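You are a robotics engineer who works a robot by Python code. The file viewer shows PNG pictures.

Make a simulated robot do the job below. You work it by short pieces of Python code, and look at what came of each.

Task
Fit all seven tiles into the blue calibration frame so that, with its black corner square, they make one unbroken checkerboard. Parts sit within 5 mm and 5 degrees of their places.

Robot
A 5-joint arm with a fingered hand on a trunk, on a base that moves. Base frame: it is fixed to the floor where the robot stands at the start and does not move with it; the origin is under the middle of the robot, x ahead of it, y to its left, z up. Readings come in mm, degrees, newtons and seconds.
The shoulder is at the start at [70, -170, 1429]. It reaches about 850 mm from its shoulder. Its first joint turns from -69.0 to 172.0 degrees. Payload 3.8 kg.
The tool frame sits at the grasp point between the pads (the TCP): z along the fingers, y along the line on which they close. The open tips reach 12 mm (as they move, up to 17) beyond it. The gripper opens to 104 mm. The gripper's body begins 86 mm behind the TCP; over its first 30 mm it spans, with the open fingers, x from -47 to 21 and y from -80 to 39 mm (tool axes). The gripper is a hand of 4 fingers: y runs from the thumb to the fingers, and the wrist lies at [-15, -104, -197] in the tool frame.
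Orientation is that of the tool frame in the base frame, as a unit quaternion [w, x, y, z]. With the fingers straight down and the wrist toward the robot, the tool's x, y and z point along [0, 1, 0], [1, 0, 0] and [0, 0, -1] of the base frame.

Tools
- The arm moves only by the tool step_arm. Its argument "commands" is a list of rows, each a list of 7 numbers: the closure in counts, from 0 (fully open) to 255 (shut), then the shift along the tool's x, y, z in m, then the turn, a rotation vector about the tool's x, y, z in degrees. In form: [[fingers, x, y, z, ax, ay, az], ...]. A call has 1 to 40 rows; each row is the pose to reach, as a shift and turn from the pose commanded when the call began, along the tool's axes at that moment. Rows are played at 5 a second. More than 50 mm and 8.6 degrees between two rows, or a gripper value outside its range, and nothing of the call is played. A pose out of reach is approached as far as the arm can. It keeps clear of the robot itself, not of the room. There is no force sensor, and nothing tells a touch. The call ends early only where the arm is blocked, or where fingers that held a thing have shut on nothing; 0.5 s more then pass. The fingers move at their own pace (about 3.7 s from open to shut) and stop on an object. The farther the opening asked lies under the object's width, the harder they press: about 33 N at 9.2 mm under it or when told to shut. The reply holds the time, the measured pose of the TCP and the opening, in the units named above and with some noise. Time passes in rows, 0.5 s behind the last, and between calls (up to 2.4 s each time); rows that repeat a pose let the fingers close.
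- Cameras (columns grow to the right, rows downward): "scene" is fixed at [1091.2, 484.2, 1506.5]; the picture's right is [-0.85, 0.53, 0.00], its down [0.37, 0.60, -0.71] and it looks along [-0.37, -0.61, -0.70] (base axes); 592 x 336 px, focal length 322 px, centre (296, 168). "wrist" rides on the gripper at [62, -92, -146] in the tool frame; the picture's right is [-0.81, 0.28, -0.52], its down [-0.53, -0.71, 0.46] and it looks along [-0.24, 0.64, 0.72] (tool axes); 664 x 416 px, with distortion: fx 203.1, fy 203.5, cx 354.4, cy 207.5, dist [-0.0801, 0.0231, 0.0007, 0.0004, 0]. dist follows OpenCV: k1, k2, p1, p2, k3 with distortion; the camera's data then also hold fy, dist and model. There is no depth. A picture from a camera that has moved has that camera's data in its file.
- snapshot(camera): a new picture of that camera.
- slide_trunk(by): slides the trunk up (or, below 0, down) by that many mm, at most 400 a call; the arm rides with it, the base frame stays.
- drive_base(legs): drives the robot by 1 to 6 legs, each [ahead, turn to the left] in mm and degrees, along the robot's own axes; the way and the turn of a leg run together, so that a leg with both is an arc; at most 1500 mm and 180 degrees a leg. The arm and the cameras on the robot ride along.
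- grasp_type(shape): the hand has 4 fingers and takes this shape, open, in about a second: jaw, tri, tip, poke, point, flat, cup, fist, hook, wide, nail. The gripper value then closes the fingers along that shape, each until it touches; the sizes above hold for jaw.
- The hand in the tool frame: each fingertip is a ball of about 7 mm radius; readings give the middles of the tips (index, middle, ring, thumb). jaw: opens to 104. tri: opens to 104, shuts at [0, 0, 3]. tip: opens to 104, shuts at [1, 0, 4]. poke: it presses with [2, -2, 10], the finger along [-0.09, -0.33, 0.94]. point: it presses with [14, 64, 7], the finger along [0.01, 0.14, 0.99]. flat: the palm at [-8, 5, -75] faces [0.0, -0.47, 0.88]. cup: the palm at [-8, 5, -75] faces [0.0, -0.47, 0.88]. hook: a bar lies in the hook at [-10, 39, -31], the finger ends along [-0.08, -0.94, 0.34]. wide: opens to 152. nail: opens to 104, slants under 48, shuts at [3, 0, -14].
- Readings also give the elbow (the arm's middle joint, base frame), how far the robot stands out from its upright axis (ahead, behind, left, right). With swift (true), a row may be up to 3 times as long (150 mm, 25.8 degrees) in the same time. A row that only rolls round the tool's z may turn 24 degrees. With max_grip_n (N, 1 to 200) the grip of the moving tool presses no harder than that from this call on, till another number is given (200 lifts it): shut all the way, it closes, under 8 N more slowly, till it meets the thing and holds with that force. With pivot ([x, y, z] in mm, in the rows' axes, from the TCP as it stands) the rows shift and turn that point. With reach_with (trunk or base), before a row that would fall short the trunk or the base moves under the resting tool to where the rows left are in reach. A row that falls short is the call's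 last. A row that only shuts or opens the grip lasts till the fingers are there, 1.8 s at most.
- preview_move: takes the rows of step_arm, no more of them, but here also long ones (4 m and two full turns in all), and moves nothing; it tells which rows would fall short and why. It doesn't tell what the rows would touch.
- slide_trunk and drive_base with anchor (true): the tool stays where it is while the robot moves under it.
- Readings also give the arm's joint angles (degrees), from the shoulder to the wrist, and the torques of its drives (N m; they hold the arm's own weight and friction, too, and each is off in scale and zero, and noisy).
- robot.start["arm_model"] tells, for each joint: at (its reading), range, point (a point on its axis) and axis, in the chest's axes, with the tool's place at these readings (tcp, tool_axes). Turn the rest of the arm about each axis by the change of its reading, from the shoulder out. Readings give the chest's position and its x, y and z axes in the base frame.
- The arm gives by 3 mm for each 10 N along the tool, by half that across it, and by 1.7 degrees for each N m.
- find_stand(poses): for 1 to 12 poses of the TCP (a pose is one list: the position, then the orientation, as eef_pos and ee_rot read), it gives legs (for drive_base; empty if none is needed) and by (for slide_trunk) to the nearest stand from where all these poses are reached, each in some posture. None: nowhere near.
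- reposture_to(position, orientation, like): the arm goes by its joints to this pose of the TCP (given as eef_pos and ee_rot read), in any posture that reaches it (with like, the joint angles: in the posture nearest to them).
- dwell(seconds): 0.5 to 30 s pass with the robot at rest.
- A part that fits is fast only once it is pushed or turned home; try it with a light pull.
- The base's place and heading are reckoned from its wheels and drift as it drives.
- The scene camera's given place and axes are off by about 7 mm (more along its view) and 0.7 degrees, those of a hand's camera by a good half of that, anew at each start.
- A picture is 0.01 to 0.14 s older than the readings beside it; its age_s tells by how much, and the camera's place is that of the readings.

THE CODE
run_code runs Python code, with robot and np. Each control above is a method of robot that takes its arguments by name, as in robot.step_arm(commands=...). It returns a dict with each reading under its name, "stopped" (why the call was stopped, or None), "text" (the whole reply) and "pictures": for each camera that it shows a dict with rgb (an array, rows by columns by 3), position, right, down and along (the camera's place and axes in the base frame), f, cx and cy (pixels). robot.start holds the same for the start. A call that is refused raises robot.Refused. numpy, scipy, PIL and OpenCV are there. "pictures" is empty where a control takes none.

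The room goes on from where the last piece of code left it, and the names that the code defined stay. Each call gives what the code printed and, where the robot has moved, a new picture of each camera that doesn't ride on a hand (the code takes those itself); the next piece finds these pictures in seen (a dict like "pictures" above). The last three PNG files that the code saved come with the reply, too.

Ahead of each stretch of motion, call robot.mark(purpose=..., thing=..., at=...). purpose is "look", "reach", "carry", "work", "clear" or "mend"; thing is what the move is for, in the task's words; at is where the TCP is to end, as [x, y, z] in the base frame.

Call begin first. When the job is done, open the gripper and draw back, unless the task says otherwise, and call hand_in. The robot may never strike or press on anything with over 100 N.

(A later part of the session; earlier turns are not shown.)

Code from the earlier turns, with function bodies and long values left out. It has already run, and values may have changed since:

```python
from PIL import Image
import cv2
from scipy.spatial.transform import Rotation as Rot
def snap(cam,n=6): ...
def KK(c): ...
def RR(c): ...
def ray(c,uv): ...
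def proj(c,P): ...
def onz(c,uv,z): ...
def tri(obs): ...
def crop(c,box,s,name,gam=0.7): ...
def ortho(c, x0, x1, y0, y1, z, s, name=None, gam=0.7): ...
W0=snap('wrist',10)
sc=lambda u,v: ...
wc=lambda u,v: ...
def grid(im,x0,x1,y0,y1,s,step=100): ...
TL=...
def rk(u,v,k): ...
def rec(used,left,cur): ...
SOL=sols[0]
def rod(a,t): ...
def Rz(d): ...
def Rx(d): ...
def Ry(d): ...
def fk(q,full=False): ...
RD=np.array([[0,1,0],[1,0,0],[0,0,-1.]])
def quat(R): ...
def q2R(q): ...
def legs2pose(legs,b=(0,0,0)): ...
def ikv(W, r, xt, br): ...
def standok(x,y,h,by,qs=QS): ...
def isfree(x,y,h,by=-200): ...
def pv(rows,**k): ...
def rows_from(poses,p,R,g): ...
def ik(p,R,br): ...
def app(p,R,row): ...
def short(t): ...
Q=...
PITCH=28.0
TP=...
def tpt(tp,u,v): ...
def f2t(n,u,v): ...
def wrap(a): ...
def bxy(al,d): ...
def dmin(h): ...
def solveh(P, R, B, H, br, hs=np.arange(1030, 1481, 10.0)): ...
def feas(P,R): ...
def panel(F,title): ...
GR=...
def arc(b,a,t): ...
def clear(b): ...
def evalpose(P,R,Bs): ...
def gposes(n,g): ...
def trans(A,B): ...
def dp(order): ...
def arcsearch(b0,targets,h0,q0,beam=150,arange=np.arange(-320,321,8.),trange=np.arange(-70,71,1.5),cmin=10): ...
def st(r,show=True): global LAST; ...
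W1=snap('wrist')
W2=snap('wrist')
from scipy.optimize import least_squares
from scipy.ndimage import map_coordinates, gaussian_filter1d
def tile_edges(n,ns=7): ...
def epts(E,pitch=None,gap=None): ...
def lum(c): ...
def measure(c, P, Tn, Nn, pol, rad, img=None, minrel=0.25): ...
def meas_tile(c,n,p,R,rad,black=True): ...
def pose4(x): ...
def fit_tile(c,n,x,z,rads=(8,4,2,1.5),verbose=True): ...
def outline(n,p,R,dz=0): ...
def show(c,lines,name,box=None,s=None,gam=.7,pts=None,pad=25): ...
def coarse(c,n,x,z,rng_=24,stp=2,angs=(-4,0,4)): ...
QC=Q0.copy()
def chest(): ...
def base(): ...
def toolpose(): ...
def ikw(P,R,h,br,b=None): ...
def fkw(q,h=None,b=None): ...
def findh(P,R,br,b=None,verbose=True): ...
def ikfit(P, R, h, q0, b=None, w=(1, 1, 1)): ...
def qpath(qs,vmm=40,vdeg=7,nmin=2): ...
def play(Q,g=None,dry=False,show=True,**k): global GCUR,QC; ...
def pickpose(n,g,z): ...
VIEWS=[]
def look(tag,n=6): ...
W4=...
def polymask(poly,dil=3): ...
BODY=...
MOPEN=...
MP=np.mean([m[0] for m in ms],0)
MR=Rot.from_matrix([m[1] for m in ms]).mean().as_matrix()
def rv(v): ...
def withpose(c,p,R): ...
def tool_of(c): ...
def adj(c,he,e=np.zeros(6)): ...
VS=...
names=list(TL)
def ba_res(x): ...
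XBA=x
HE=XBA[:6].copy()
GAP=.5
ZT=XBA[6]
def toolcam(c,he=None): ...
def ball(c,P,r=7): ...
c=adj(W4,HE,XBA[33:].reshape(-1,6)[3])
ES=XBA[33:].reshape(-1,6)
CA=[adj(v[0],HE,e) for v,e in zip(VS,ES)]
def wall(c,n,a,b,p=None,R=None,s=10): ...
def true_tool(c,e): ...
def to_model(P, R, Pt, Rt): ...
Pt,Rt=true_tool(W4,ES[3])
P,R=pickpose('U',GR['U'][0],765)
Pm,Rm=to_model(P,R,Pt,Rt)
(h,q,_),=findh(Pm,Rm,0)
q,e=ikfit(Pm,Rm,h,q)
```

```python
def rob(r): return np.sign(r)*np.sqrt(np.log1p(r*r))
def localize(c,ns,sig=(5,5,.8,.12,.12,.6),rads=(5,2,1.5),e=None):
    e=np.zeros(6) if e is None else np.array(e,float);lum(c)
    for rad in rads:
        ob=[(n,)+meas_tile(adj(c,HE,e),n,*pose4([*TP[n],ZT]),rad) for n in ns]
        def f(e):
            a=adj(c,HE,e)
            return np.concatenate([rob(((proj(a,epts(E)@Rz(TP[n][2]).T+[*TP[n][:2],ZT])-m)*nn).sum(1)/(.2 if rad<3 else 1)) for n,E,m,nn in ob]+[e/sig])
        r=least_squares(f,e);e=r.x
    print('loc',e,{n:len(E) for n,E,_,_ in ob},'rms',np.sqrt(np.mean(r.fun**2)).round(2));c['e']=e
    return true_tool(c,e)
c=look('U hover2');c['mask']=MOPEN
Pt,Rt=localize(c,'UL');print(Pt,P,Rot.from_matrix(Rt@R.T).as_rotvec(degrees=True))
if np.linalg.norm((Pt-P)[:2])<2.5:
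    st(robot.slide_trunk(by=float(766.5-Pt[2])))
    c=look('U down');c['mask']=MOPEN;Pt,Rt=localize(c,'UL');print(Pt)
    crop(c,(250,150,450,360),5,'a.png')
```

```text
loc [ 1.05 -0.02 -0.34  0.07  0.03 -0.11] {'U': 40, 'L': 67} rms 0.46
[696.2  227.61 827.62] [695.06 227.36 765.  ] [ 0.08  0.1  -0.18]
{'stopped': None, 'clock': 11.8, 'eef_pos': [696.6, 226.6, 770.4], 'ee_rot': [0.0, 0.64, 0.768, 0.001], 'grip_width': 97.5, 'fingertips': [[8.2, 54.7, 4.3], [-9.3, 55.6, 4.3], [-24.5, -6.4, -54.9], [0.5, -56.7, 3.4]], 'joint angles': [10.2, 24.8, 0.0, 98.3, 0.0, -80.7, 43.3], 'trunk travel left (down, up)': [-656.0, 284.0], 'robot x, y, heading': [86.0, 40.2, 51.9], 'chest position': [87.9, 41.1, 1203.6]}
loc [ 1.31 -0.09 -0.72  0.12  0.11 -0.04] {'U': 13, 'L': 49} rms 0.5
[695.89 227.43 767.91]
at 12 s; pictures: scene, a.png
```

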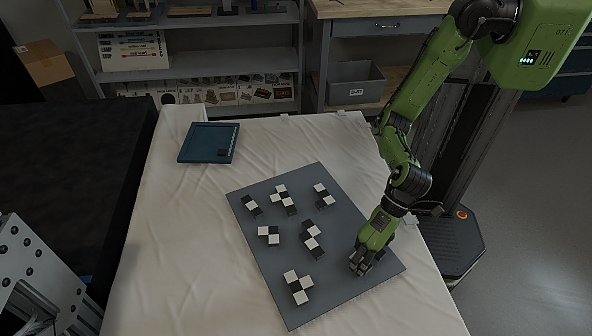

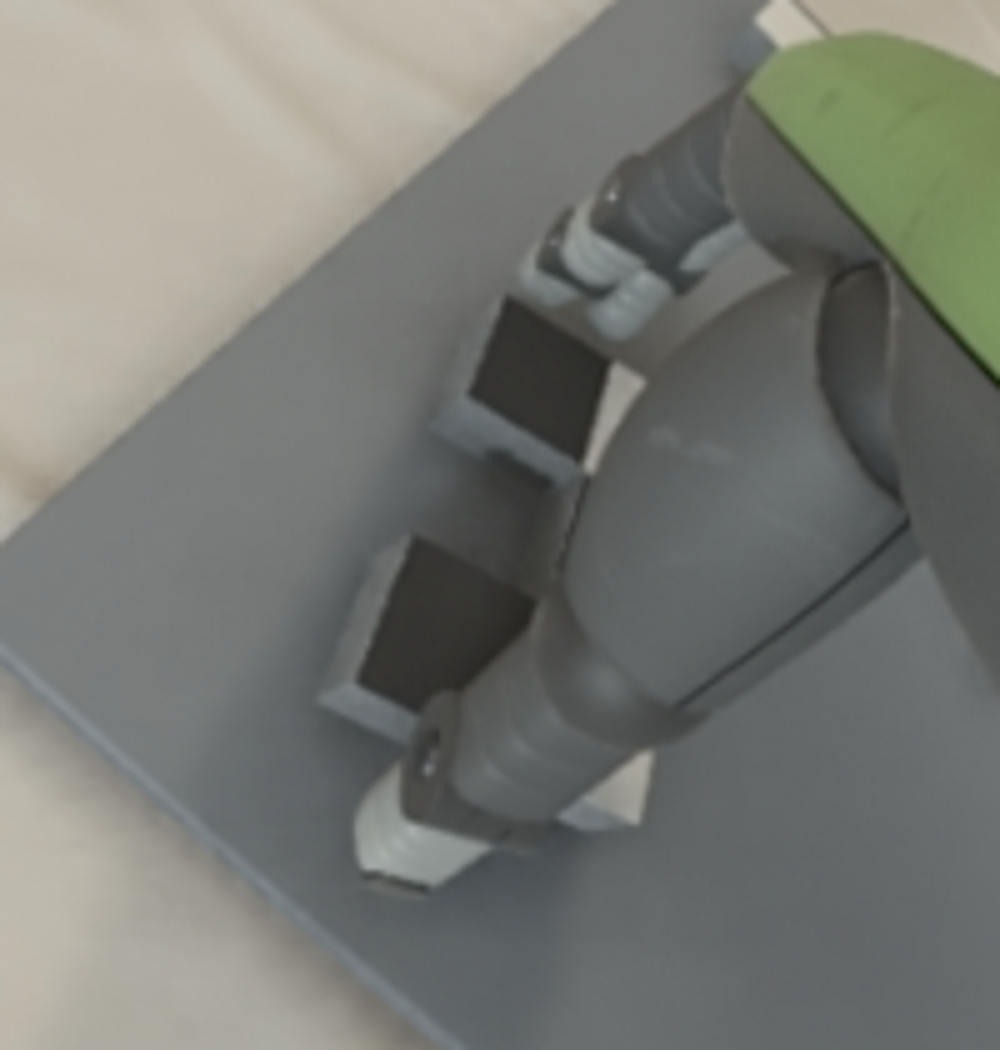

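```python
def qrel(d,yaw=0,q0=None,w=(1,1,1),h=None):
    q0=QC if q0 is None else q0
    p,R=fkw(q0);return ikfit(p+d,Rz(yaw)@R,h,q0,w=w)
q,e=qrel([-.5,0,-2.5]);print(e)
r=play([q,q,q],g=[16,255,255],max_grip_n=15)
c=look('U grip');crop(c,(250,150,450,360),5,'a.png')
```

```text
[ 0.   -0.    0.    0.07  0.08 -0.05]
{'stopped': None, 'clock': 13.8, 'eef_pos': [696.6, 227.8, 766.0], 'ee_rot': [-0.001, 0.64, 0.769, 0.0], 'grip_width': 85.2, 'fingertips': [[8.1, 47.6, 6.6], [-9.5, 45.8, 3.8], [-25.4, -5.8, -62.8], [0.1, -47.2, 3.0]], 'joint angles': [10.1, 24.7, 0.0, 97.8, 0.0, -80.1, 43.4], "joints allow a turn about the tool's z of": [0.0, 0.0], 'trunk travel left (down, up)': [-656.0, 284.0], 'robot x, y, heading': [86.0, 40.1, 51.9], 'chest position': [88.3, 41.1, 1203.6]}
meas-model [ 0.94  0.91 -0.14] [ 0.16  0.04 -0.25] dq [ 0.05  0.04 -0.12  0.13  0.35] stopped None
at 14 s; pictures: scene, a.png
```

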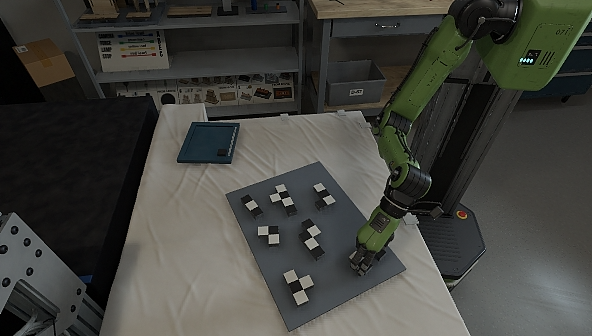

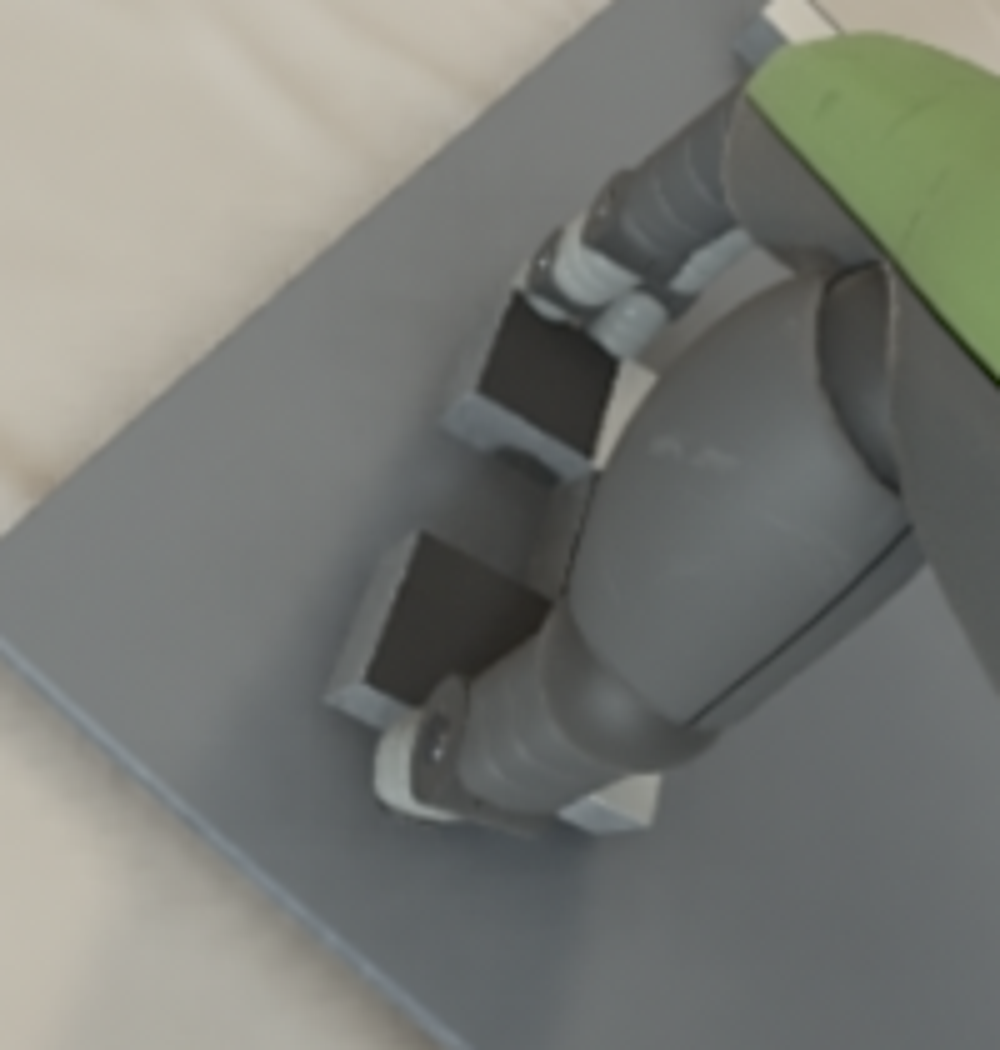

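```python
sc2=lambda u,v:(170+u/16-.5,115+v/16-.5); wc2=lambda u,v:(295+u/14-.5,120+v/14-.5)
C4=[]
for a,b in [((990,725),(132,175)),((1120,130),(625,932)),((355,110),(1140,740)),((108,708),(705,125)),((835,582),(340,245))]:
    P_,e_=tri([(CA[4],sc2(*a)),(CA[0],wc2(*b))]);print(P_,e_);C4.append(P_)
C4=np.array(C4);du=(C4[1]-C4[0]+C4[2]-C4[3])/2;dv=(C4[3]-C4[0]+C4[2]-C4[1])/2
print(np.linalg.norm(du),np.linalg.norm(dv),np.degrees(np.arctan2(du[1],du[0])),np.degrees(np.arctan2(dv[1],dv[0])))
az=(np.degrees(np.arctan2(du[1],du[0]))+np.degrees(np.arctan2(dv[1],dv[0]))-90)/2
FP=np.r_[C4[:4,:2].mean(0)-(Rz(az)@[70,56,0])[:2],az];print(FP)
robot.mark(purpose='carry',thing='U-shaped tile',at=[*map(float,tpt(FP,2,.9).round()),768])
def liftq(dz,n=3):
    qs=[];q=QC
    for i in range(n):
        q,e=qrel([0,0,dz/n],q0=q,w=(3,3,1));qs.append(q)
    return qs
r=play(qpath(liftq(65),vmm=22))
c=look('U lifted');crop(c,(250,150,450,360),5,'a.png')
```

```text
[ 851.72 -292.39  758.89] [array([-0.2 , -0.14]), array([-0.26,  0.06])]
[ 742.9  -467.29  757.8 ] [array([0.01, 0.01]), array([ 0.02, -0.01])]
[ 895.98 -560.94  760.71] [array([0.11, 0.13]), array([ 0.17, -0.06])]
[1006.52 -389.25  758.75] [array([0.04, 0.03]), array([ 0.04, -0.01])]
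[ 864.37 -338.6   767.64] [array([0.21, 0.16]), array([ 0.27, -0.08])]
205.08990045448002 181.03365919192683 -122.3300057579721 -31.749792831671527
[ 863.94 -338.42 -122.04]
{'stopped': None, 'clock': 15.3, 'eef_pos': [696.0, 227.6, 829.6], 'ee_rot': [0.007, 0.661, 0.75, -0.002], 'grip_width': 85.2, 'fingertips': [[8.1, 47.6, 6.6], [-9.5, 45.8, 3.8], [-24.9, -4.7, -66.1], [0.1, -47.2, 3.0]], 'joint angles': [14.4, 26.4, 0.0, 105.4, 0.0, -93.1, 44.2], "joints allow a turn about the tool's z of": [0.0, 0.0], 'trunk travel left (down, up)': [-656.0, 284.0], 'robot x, y, heading': [85.9, 40.1, 51.9], 'chest position': [88.4, 41.2, 1203.6]}
meas-model [ 0.24  0.6  -1.54] [-0.12  0.09 -0.05] dq [ 0.04 -0.02 -0.22  0.11  0.09] stopped None
at 15 s; pictures: scene, a.png
```

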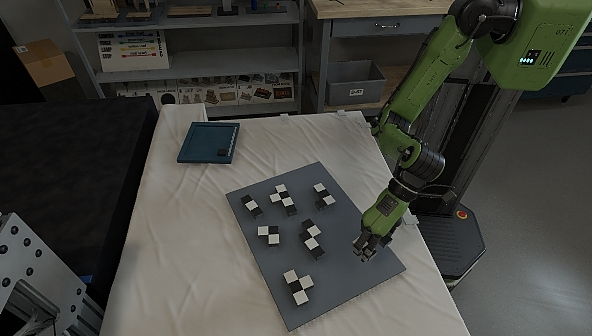

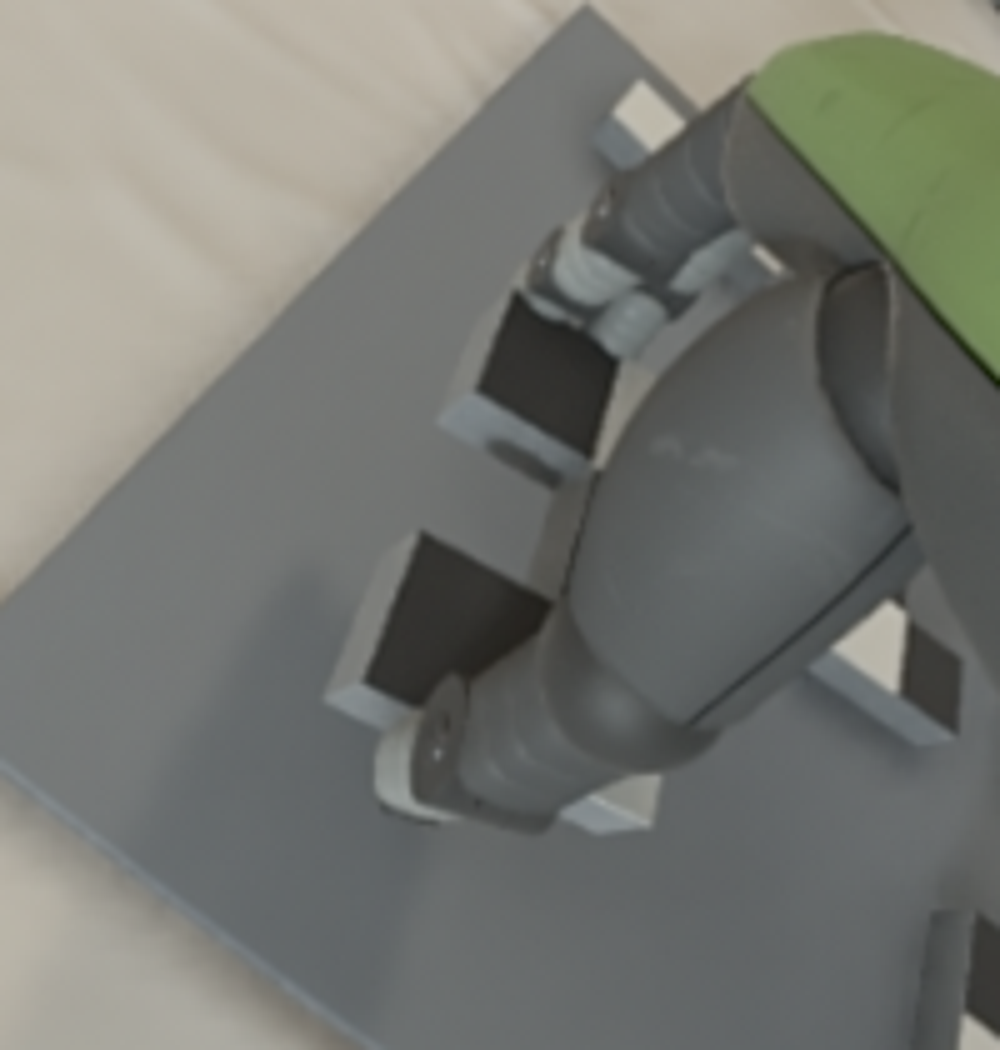

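```python
ED2={n:tile_edges(n,15) for n in list(TL)+['#']}
def cropmask(polys,box=(250,150),s=5,dil=2):
    m=polymask(BODY)
    for p in polys: m|=polymask((np.array(p)/s+box)*2-1,dil)
    return m
def meas_tile2(c,n,p,R,rad):
    E=ED2[n];P=epts(E)@R.T+p;Nn=np.c_[E[:,2:4],0*E[:,0]]@R.T;Tn=np.c_[-E[:,3],E[:,2],0*E[:,0]]@R.T
    m,nn,ok,a,b=measure(c,P,Tn,Nn,1-2*E[:,5],rad,minrel=.35)
    ok&=np.where(E[:,5]==1,a>.06,(a<.025)&(b>2.2*a))
    return E[ok],m[ok],nn[ok]
def fit_hand(c,n,p0,R0,sig=(3,3,.7,.7,.7,3),name='a.png',rads=(4,2,1.5)):
    tc=toolcam(c);x=np.zeros(6);ps=lambda x:(p0+x[:3]+rv(x[3:])@p0-p0,rv(x[3:])@R0)
    for rad in rads:
        E,m,nn=meas_tile2(tc,n,*ps(x),rad)
        def f(x):
            p,R=ps(x);return np.r_[rob(((proj(tc,epts(E)@R.T+p)-m)*nn).sum(1)/(.25 if rad<3 else 1)),x/sig]
        r=least_squares(f,x);x=r.x
    print('inhand',x,'sd',np.sqrt(np.diag(np.linalg.inv(r.jac.T@r.jac))),len(E),'rms',np.sqrt(np.mean(r.fun**2)).round(2))
    if name: show(tc,outline(n,*ps(x)),name,pts=m)
    return ps(x)
def inhand0(n,Pt,Rt):
    p,R=pose4([*TP[n],ZT]);return Rt.T@(p-Pt),Rt.T@R
MH=cropmask([[(375,740),(420,705),(450,672),(470,690),(555,605),(575,520),(610,440),(660,360),(760,285),(820,270),(1000,400),(910,530),(720,720),(560,815),(550,835),(400,820)],[(520,270),(560,220),(740,90),(800,150),(750,250),(670,330),(630,362),(590,330),(540,318)]])
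c['mask']=MH
IH=fit_hand(c,'U',*inhand0('U',Pt+[-.5,0,-2.5],Rt))
def framepose(n,z):
    k,a,b=SOL[n][:3]
    if n=='I':k,a,b=3,5,3
    return np.r_[tpt(FP,a,b),z],Rz(FP[2]+90*k)
def toolfor(p,R,ih=None):
    ih=IH if ih is None else ih;Q=R@ih[1].T;return p-Q@ih[0],Q
def placepose(n,g): return np.r_[tpt(FP,g[1],g[2]),768],Rz(g[0]+121+FP[2])@RD
ZF=767.6
P,R=toolfor(*framepose('U',ZF));print(P,Rot.from_matrix(R@placepose('U',GR['U'][0])[1].T).as_rotvec(degrees=True))
H=arcsearch(base(),[(P,R),pickpose('L',GR['L'][0],766),placepose('L',GR['L'][0]),pickpose('T',GR['T'][1],766)],1203,QC,beam=80)
```

```text
inhand [-0.21 -0.76 -0.49  0.02 -0.62 -0.11] sd [0.16 0.25 0.4  0.31 0.36 0.13] 75 rms 0.35
a.png (296, 181, 419, 339) 6
[ 855.2  -400.31  766.26] [-0.41 -0.64 -0.28]
cost 865
(np.float64(296.0), np.float64(-41.5)) [335.8 191.7  10.6] al 492 clear 95 110 [1140.      0.     36.76   48.16   44.44  -97.55   97.76    0.05]
(np.float64(0.0), np.float64(-2.5)) [335.8 191.7   8.1] al 492 clear 101 115 [1240.      0.    -28.3    14.81  130.5   -66.5    22.2     0.03]
(np.float64(80.0), np.float64(2.0)) [414.8 204.3  10.1] al 535 clear 29 106 [1130.      0.     37.73   48.91   44.7   -98.58   95.65    0.04]
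(np.float64(-160.0), np.float64(48.5)) [286.6 116.7  58.6] al 404 clear 23 70 [1330.      0.     26.16   26.73   42.75 -100.05  136.49    0.08]
at 15 s; pictures: a.png
```

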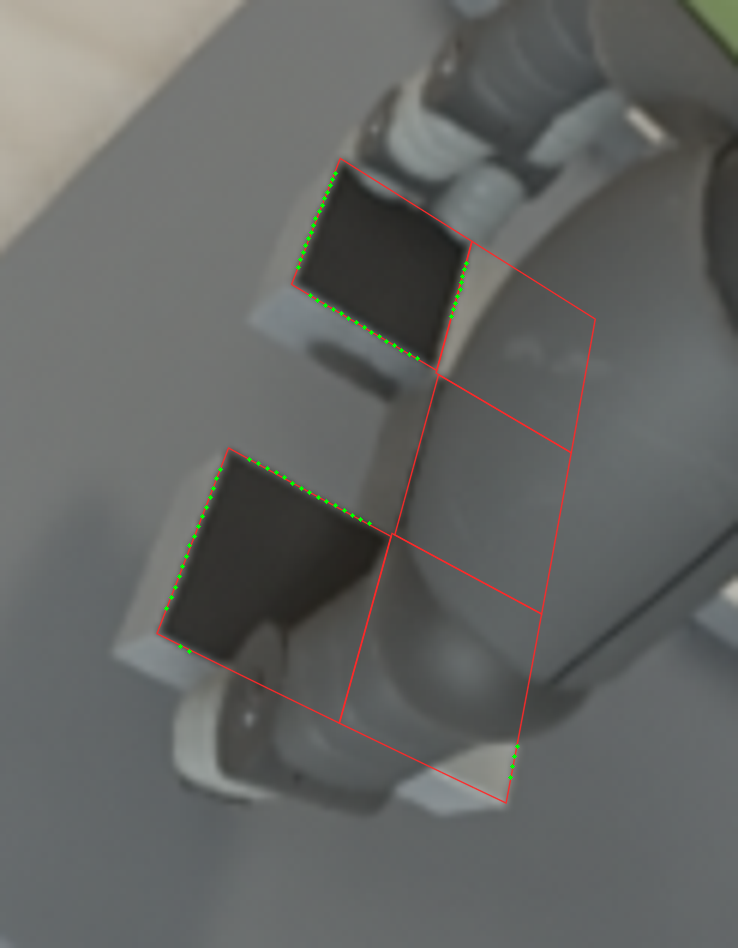

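```python
r=st(robot.drive_base(legs=[[296,-41.5]]),'all')
print(base(),clear(base()))
c=look('U driven');c['mask']=MH
(h,q,_),=findh(P,R,0)
Q=qpath([q]);play(Q,dry=True)
```

```text
clock: 18.2
eef_pos: [902.9, -90.0, 829.9]
ee_rot: [0.005, 0.89, 0.457, -0.002]
grip_width: 85.2
shape: tri
fingertips: [[8.1, 47.6, 6.6], [-9.5, 45.8, 3.8], [-24.9, -4.7, -66.1], [0.1, -47.2, 3.0]]
joint angles: [14.4, 26.3, 0.0, 105.4, 0.0, -93.0, 44.2]
joint torques: [10.44, 7.09, 0.23, 5.66, -0.15, 0.35, 0.05]
elbow: [554.9, -104.1, 913.9]
trunk travel left (down, up): [-656.0, 284.0]
robot x, y, heading: [329.7, 183.3, 9.4]
stands out: [572.0, 272.0, 309.0, 428.0]
chest position: [329.7, 186.2, 1203.0]
chest axes: [[0.9869, 0.1614, 0.0001], [-0.1614, 0.9869, 0.0002], [0.0, -0.0002, 1.0]]
[329.7  186.2    9.29] (np.float64(101.2159366782175), np.float64(111.20954552188532))
findh []
Traceback (most recent call last):
  File "code30", line 5, in <module>
    (h,q,_),=findh(P,R,0)
    ^^^^^^^^
ValueError: not enough values to unpack (expected 1, got 0)
at 18 s; pictures: scene
```

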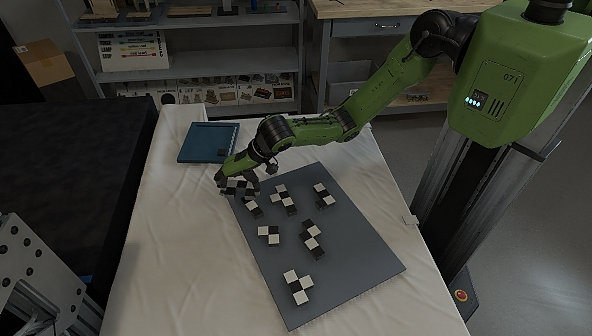

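```python
def prof(P,R,br,b=None):
    hs=np.arange(1020,1460,20.);b=base() if b is None else b
    q,res,ok,_=solveh(P,R,b[None,:2],b[2:3],br,hs)
    print([(int(h),round(float(r),2),int(x[2])) for h,r,x in zip(hs,res[0],q[0]) if abs(r)<6])
prof(P,R,0)
def frame_lines(FPx=None,zf=None,inner=(85,71),outer=(103,89),dz=-8.5):
    F=FP if FPx is None else FPx;zf=ZF if zf is None else zf;R=Rz(F[2]);ce=np.r_[tpt(F,2.5,2),zf];L=[]
    for a,b in (inner,outer): L.append(np.array([[-a,-b,dz],[a,-b,dz],[a,b,dz],[-a,b,dz],[-a,-b,dz]])@R.T+ce)
    return L+outline('#',np.r_[F[:2],zf],R)
show(adj(c,HE),sum([outline(n,*pose4([*TP[n],ZT])) for n in 'I'],[])+frame_lines(),'a.png',box=(0,0,664,416),s=2)
```

```text
[(1020, -4.17, 55), (1040, -3.32, 54), (1060, -2.8, 53), (1080, -2.6, 51), (1100, -2.71, 48), (1120, -3.14, 45), (1140, -3.91, 42), (1160, -5.07, 37)]
a.png (0, 0, 664, 416) 2
at 18 s; pictures: a.png
```

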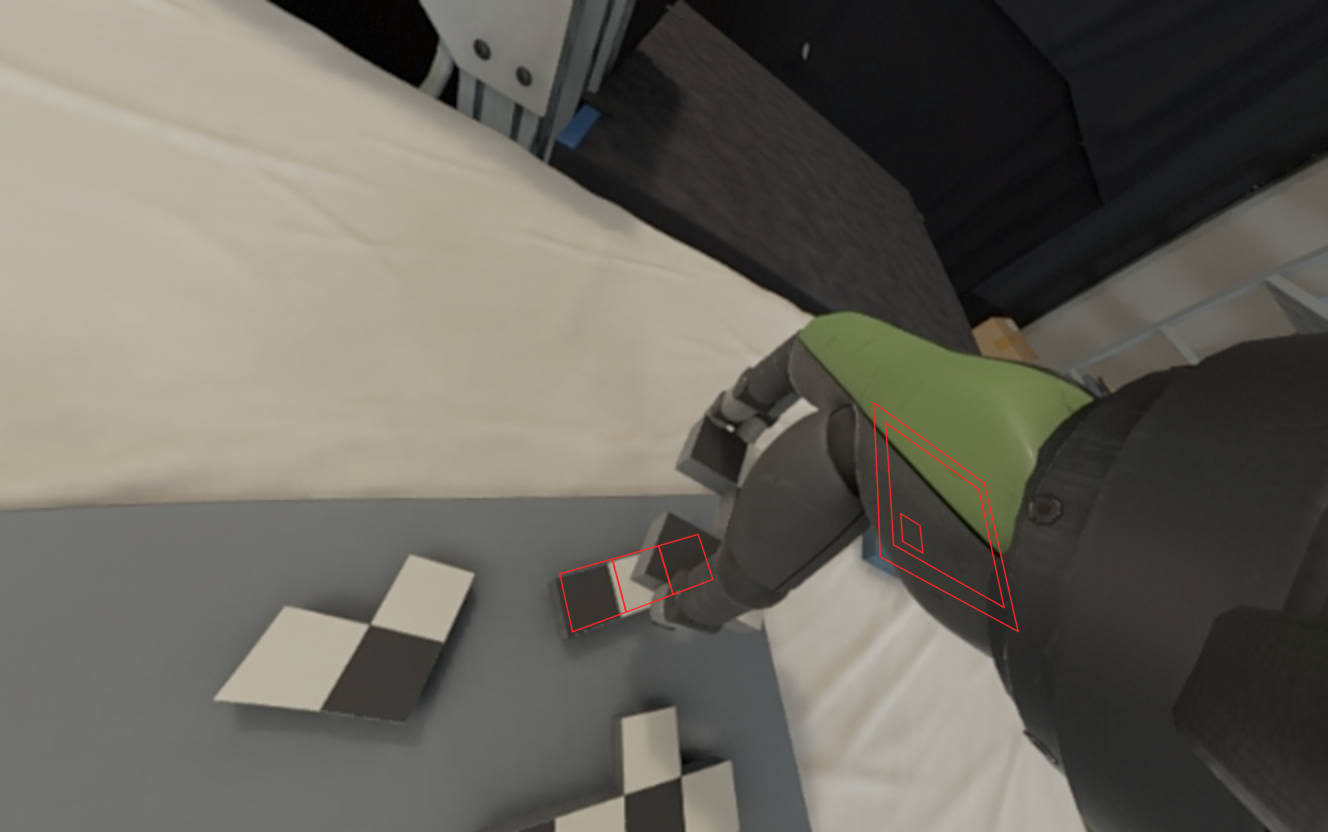

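```python
c['mask']=MH|polymask([(630,580),(665,510),(675,465),(705,410),(800,400),(770,635)])
Pt,Rt=localize(c,'VY')
def true_base(Pt,Rt):
    p,R_=fk(QC);dR=Rt@R_.T;yaw=np.degrees(np.arctan2(dR[1,0]-dR[0,1],dR[0,0]+dR[1,1]));t=Pt-Rz(yaw)@p
    return np.array([t[0],t[1],yaw]),t[2]
BT,HT=true_base(Pt,Rt);print(BT,HT,base())
for a in (0,10,20,30): print(a);prof(P,R,0,arc(BT,a,0))
b2=arc(BT,20,0);sol=findh(P,R,0,b2);h,q,_=sol[-1]
Q=qpath([q]);play(Q,dry=True)
```

```text
loc [ 1.86 -2.62 -0.19 -0.   -0.08 -0.14] {'V': 64, 'Y': 28} rms 0.54
[332.61 185.52   9.13] 1201.2145568989313 [329.7  186.2    9.29]
0
[(1020, -3.53, 57), (1040, -2.68, 55), (1060, -2.17, 54), (1080, -1.96, 52), (1100, -2.07, 50), (1120, -2.48, 47), (1140, -3.22, 44), (1160, -4.32, 39), (1180, -5.9, 34)]
10
[(1020, -0.52, 60), (1040, 0.31, 59), (1060, 0.81, 57), (1080, 0.98, 56), (1100, 0.84, 53), (1120, 0.4, 51), (1140, -0.34, 48), (1160, -1.39, 44), (1180, -2.8, 39), (1200, -4.73, 33)]
20
[(1020, 2.63, 63), (1040, 3.43, 62), (1060, 3.88, 60), (1080, 3.99, 59), (1100, 3.79, 57), (1120, 3.29, 54), (1140, 2.51, 51), (1160, 1.45, 48), (1180, 0.08, 44), (1200, -1.66, 38), (1220, -3.98, 31)]
30
[(1020, 5.95, 66), (1140, 5.37, 55), (1160, 4.25, 51), (1180, 2.86, 48), (1200, 1.18, 43), (1220, -0.9, 37), (1240, -3.72, 29)]
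findh [(np.float64(1181.0648902244932), array([ 33.41,  45.42,  43.9 , -93.87, 100.28]), np.float64(-0.07804594779251592))]
every row is in reach
[[ 904.  -99.  827.  919.    1.]
 [ 908. -118.  820.  924.    1.]
 [ 912. -142.  812.  932.    2.]
 [ 914. -167.  806.  939.    3.]
 [ 914. -192.  800.  947.    3.]
 [ 913. -217.  796.  954.    4.]
 [ 909. -242.  792.  962.    4.]
 [ 904. -267.  790.  970.    3.]
 [ 897. -291.  788.  978.    3.]
 [ 888. -314.  787.  986.    3.]
 [ 878. -337.  787.  994.    2.]
 [ 866. -359.  787. 1003.    1.]
 [ 852. -379.  787. 1011.    1.]
 [ 840. -395.  788. 1018.    1.]
 [ 834. -401.  788. 1021.    1.]]
at 18 s; pictures: scene
```

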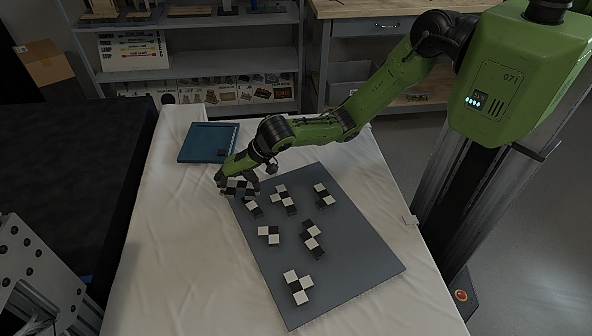

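```python
def set_drift(BT):
    global DR
    b=base();dy=BT[2]-b[2];DR=np.r_[BT[:2]-(Rz(dy)@[b[0],b[1],0])[:2],dy]
def tbase():
    b=base();return np.r_[(Rz(DR[2])@[b[0],b[1],0])[:2]+DR[:2],b[2]+DR[2]]
def e0(c):
    p,_=tool_of(c);d=Rz(DR[2])@p+[DR[0],DR[1],0]-p;return np.r_[d,0,0,DR[2]]
set_drift(BT)
st(robot.drive_base(legs=[[15,0]]));print(tbase())
h,q,_=findh(P,R,0,tbase())[-1]
Q=qpath([q])
if min(fkw(x)[0][2] for x in Q)>797:
    play(Q)
    c=look('U over');c['mask']=VIEWS[-2]['mask'];MU=c['mask']
    show(adj(c,HE,e0(c)),frame_lines(),'a.png',gam=.6)
    crop(c,(0,0,664,416),2,'b.png',.6)
```

```text
{'stopped': None, 'clock': 19.3, 'eef_pos': [917.7, -86.8, 830.0], 'ee_rot': [0.005, 0.889, 0.458, -0.003], 'grip_width': 85.2, 'fingertips': [[8.1, 47.6, 6.6], [-9.5, 45.8, 3.8], [-24.9, -4.7, -66.1], [0.1, -47.2, 3.0]], 'joint angles': [14.4, 26.3, 0.0, 105.4, 0.0, -93.0, 44.2], 'trunk travel left (down, up)': [-656.0, 284.0], 'robot x, y, heading': [348.4, 190.3, 9.5], 'chest position': [346.8, 188.4, 1203.9]}
[349.72 187.68   9.22]
findh [(np.float64(1173.794413186064), array([ 33.72,  45.76,  44.89, -95.13,  99.95]), np.float64(-0.07129995854663829))]
at 19 s; pictures: scene
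```

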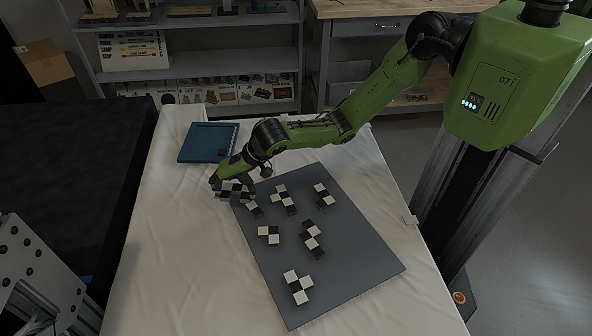

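```python
q2,e=ikfit(P+[0,0,15],R,h,q,tbase());print(e)
play(qpath([q2]))
c=look('U over');c['mask']=VIEWS[-2]['mask'];MU=c['mask']
show(adj(c,HE,e0(c)),frame_lines(),'a.png',gam=.6)
crop(c,(0,0,664,416),2,'b.png',.6)
```

```text
[ 0.   -0.   -0.   -0.47 -0.28  0.15]
{'stopped': None, 'clock': 22.9, 'eef_pos': [852.1, -398.0, 808.9], 'ee_rot': [0.005, 0.961, -0.278, 0.003], 'grip_width': 85.2, 'fingertips': [[8.1, 47.6, 6.6], [-9.5, 45.8, 3.8], [-24.9, -4.7, -66.1], [0.1, -47.2, 3.0]], 'joint angles': [33.8, 46.4, 0.0, 46.9, 0.0, -97.5, 99.4], "joints allow a turn about the tool's z of": [0.0, 0.0], 'trunk travel left (down, up)': [-656.0, 284.0], 'robot x, y, heading': [348.4, 190.3, 9.5], 'chest position': [345.0, 187.9, 1202.6]}
meas-model [ 0.22  0.88 -1.17] [ 0.01 -0.02  0.07] dq [-0.08 -0.02 -0.1   0.25  0.09] stopped None
a.png (114, 119, 414, 408) 3
at 23 s; pictures: scene, a.png, b.png
```

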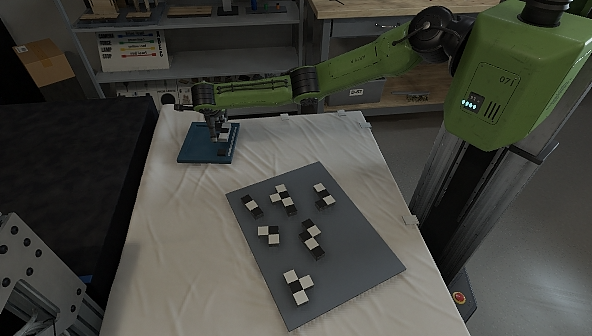

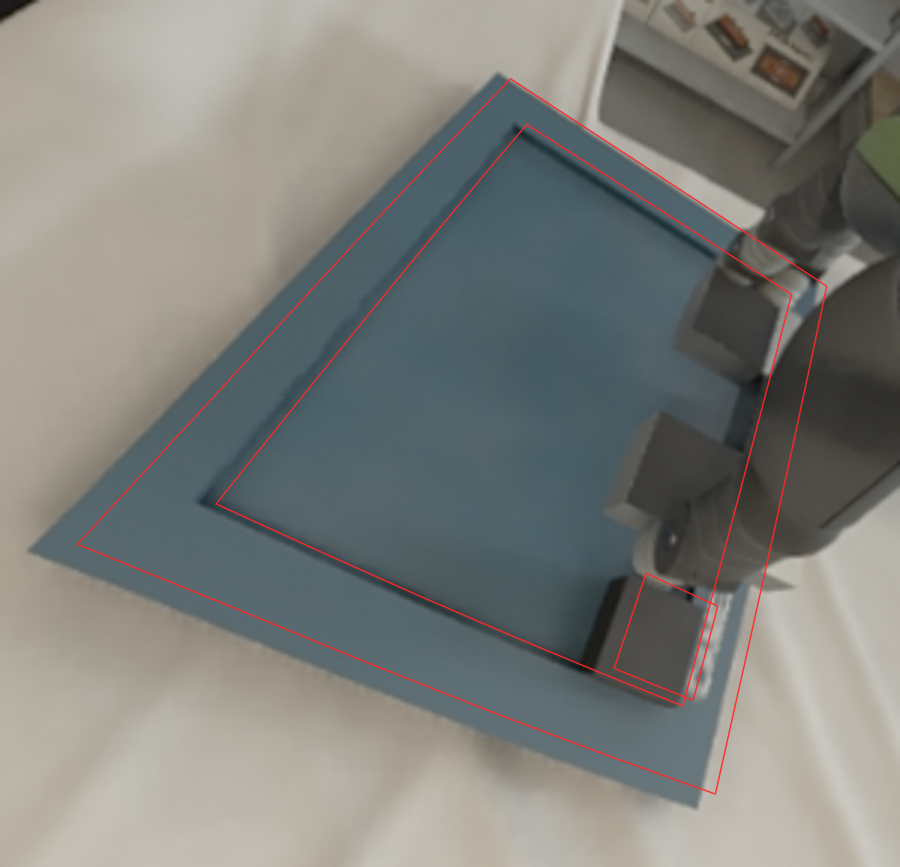

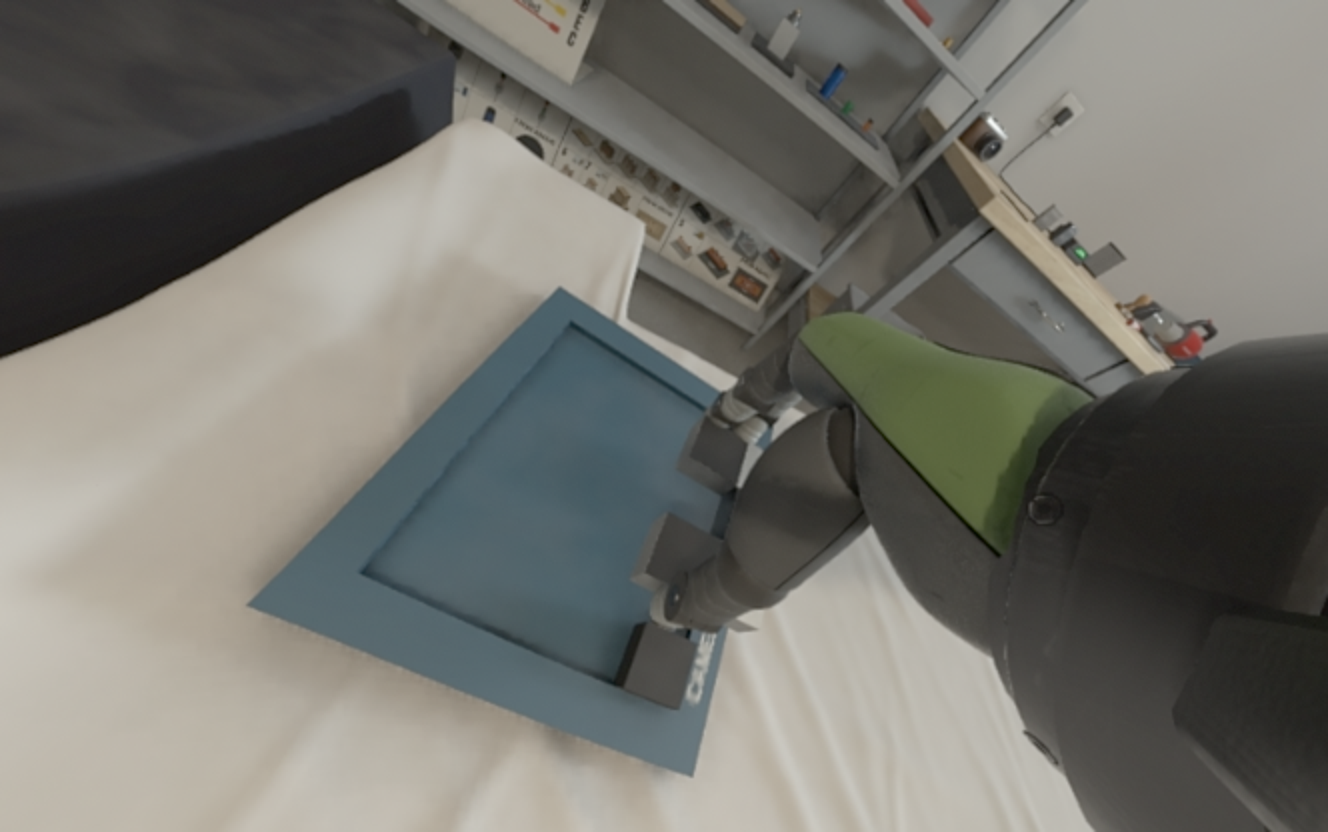

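```python
crop(c,(295,285,385,395),10,'a.png',.7)
def rect_edges(ns=40,sides=(0,1,2,3),lim=.93):
    E=[]
    for k in sides:
        du,dv=[(1,0),(0,1),(-1,0),(0,-1)][k]
        for s in np.linspace(-lim,lim,ns):E.append((du-dv*s,dv+du*s,du,dv))
    return np.array(E,float)
def meas_outer(cam,ce,R,ab,rad):
    E=rect_edges();P=np.c_[E[:,:2]*ab,0*E[:,0]]@R.T+ce;Nn=np.c_[E[:,2:4],0*E[:,0]]@R.T;Tn=np.c_[-E[:,3],E[:,2],0*E[:,0]]@R.T
    m,nn,ok,a,b=measure(cam,P,Tn,Nn,np.ones(len(E)),rad,minrel=.45)
    ok&=((cam['position']-P)*Nn).sum(1)<0
    ins=m-nn*2.5;col=np.array([map_coordinates(cam['rgb'][...,k],[ins[:,1],ins[:,0]],order=1) for k in range(3)]).T
    ok&=col[:,2]>1.15*col[:,0]
    return E[ok],m[ok],nn[ok]
a_=adj(c,HE,e0(c));lum(a_)
cs=[wc(*u) for u in [(692,776),(248,604),(560,288)]]
for z in (755,758,761,764,767):
    X=onz(a_,cs,z);print(z,X[0],np.linalg.norm(X[1]-X[0]),np.linalg.norm(X[2]-X[1]))
for u,a,b in zip(cs,[(990,725),(108,708),(355,110)],[(132,175),(705,125),(1140,740)]): print(tri([(a_,u),(CA[4],sc2(*a)),(CA[0],wc2(*b))]))
def fortho(cam,F,z,name=None,s=5,box=(-45,185,-45,160),gam=.7,gridon=True):
    us=np.arange(box[0],box[1],1/s);vs=np.arange(box[3],box[2],-1/s);U,V=np.meshgrid(us,vs)
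    P=np.c_[U.ravel(),V.ravel(),0*U.ravel()]@Rz(F[2]).T+[F[0],F[1],z];uv=proj(cam,P).reshape(U.shape+(2,)).astype(np.float32)
    im=(255*(np.clip(cv2.remap(cam['rgb'].astype(np.float32),uv[...,0],uv[...,1],cv2.INTER_CUBIC),0,255)/255)**gam).astype(np.uint8)
    if gridon:
        for i in range(7):
            for j in range(6): cv2.drawMarker(im,(int(round((i*28-14-box[0])*s)),int(round((box[3]-(j*28-14))*s))),(255,0,0),cv2.MARKER_CROSS,14,1)
    if name:Image.fromarray(im).save(name)
    return im
x=np.r_[tpt(FP,2.5,2)+[4,0],FP[2],103,89];zr=761
for rad in (14,5,2):
    E,m,nn=meas_outer(a_,np.r_[x[:2],zr],Rz(x[2]),x[3:5],rad)
    r=least_squares(lambda x:((proj(a_,np.c_[E[:,:2]*x[3:5],0*E[:,0]]@Rz(x[2]).T+[x[0],x[1],zr])-m)*nn).sum(1),x,loss='soft_l1',f_scale=.3);x=r.x;print(x,len(E),np.std(r.fun))
F=np.r_[x[:2]-(Rz(x[2])@[70,56,0])[:2],x[2]];print(F);fortho(a_,F,zr,'b.png')
```

```text
755 [ 858.42 -290.77  755.  ] 182.8237068504839 211.65197910967322
758 [ 859.85 -291.73  758.  ] 180.12525364695668 208.52802450389305
761 [ 861.27 -292.69  761.  ] 177.42680044342939 205.40406989811282
764 [ 862.7  -293.66  764.  ] 174.7283472399021 202.28011529233254
767 [ 864.13 -294.62  767.  ] 172.02989403637488 199.15616068655234
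(array([ 855.  , -291.74,  756.91]), [array([ 4.09, -2.46]), array([-0.97,  0.75]), array([-0.18, -0.09])])
(array([1008.8 , -388.52,  758.84]), [array([ 7.12, -2.13]), array([-0.59,  0.38]), array([ 0.08, -0.43])])
(array([ 898.15, -561.96,  759.54]), [array([1.95, 0.58]), array([-0.47,  0.42]), array([ 0.33, -0.06])])
[ 880.99 -427.28 -122.25  103.99   89.25] 115 0.08222144047180631
[ 881.02 -427.29 -122.24  103.98   89.24] 116 0.08057144357282203
[ 881.02 -427.28 -122.25  103.98   89.24] 116 0.07956678302082433
[ 871.   -338.2  -122.25]
at 23 s; pictures: a.png, b.png
```

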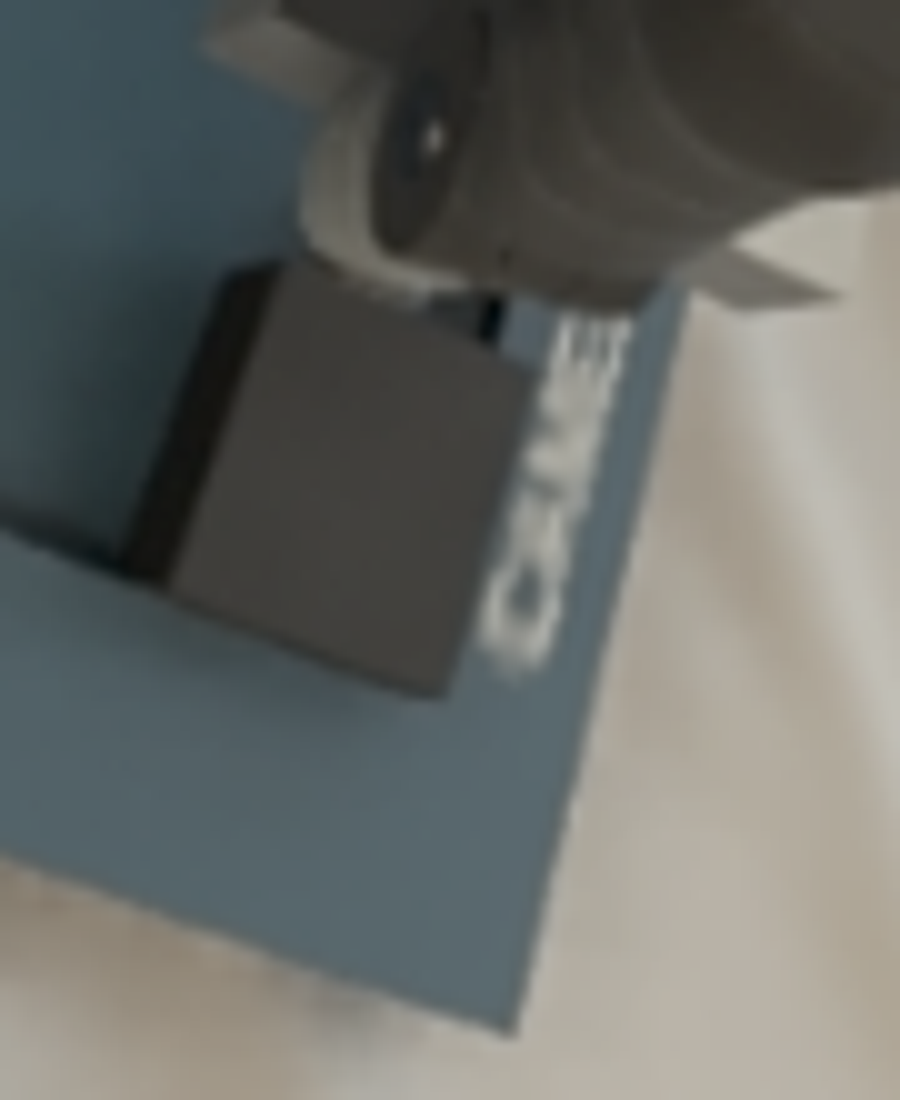

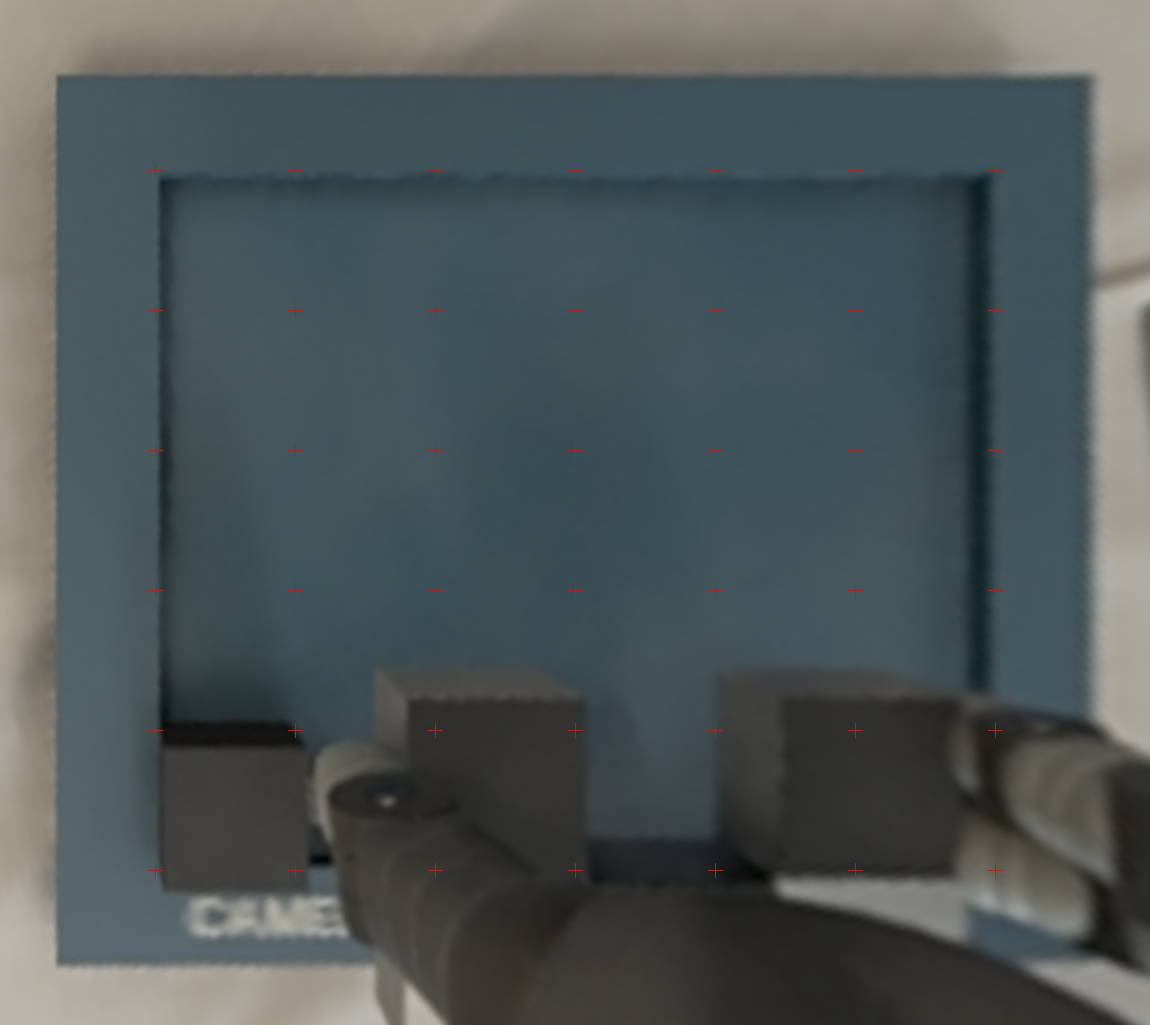

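```python
W1['mask']=MOPEN;lum(W1)
cover=c
def fit_outer(cam,x,zr,rads=(5,2,1.5)):
    x=np.array(x,float)
    for rad in rads:
        E,m,nn=meas_outer(cam,np.r_[x[:2],zr],Rz(x[2]),x[3:5],rad)
    return E,m,nn
for z in (754,756,758):
    fortho(CA[0],[863.94,-338.42,-122.1],756,'a.png');fortho(CA[4],[863.94,-338.42,-122.1],756,'b.png')
# near view: profiles across the rim
def profs(cam,F,z):
    s=10;im=fortho(cam,F,z,s=s,gam=1,gridon=False).astype(float);L=((im/255)**2.2).mean(-1)
    def pk(pr,co,lo,hi,pol):
        d=gaussian_filter1d(pr,5,order=1)*pol;m=(co>=lo)&(co<=hi);return round(float(co[m][d[m].argmax()]),2)
    us=np.arange(-45,185,1/s);vs=np.arange(160,-45,-1/s)
    return (lambda v0,v1,lo,hi,pol:pk(L[(vs>v0)&(vs<v1)].mean(0),us,lo,hi,pol)),(lambda u0,u1,lo,hi,pol:pk(L[:,(us>u0)&(us<u1)].mean(1),vs,lo,hi,-pol))
pu,pvv=profs(a_,F,761)
print('u',[pu(40,115,*a) for a in [(-40,-28,-1),(-17,-10,-1),(144,151,-1),(151,158,1),(168,180,1)]])
print('v',pvv(-25,10,-38,-29,-1),pvv(17.5,20,-16,-11,-1),pvv(-5,140,120,130,1),pvv(-5,140,140,150,1))
print('corner',pu(-10,5,12,20,1),pvv(-8,10,8,14,-1),pvv(-8,10,13,20,1))
print('cam',Rz(-F[2])@(a_['position']-[F[0],F[1],761]))
pu,pvv=profs(CA[0],[863.94,-338.42,-122.1],756)
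print('W0 u',[pu(30,115,*a) for a in [(-43,-28,-1),(-20,-10,-1),(165,184,1)]],'v',[pvv(20,140,*a) for a in [(-45,-30,-1),(115,125,-1),(122,135,1),(140,158,1)]],Rz(122.1)@(CA[0]['position']-[863.94,-338.42,756]))
pu,pvv=profs(CA[4],[863.94,-338.42,-122.1],756)
print('S0 u',[pu(30,115,*a) for a in [(-45,-28,-1),(150,165,1),(165,184,1)]],'v',[pvv(20,140,*a) for a in [(-45,-30,-1),(140,158,1)]],Rz(122.1)@(CA[4]['position']-[863.94,-338.42,756]))
```

```text
u [-34.0, -13.4, 147.8, 153.7, 174.1]
v -33.3 -13.8 124.7 145.3
corner 18.4 10.2 16.1
cam [-29.81  80.69 197.25]
W0 u [-37.8, -18.0, 179.7] v [-43.7, 121.6, 132.1, 151.4] [ 334.26 -420.12  421.19]
S0 u [-44.2, 158.5, 180.5] v [-36.2, 150.0] [-812.24 -251.93  738.93]
at 23 s; pictures: a.png, b.png
```

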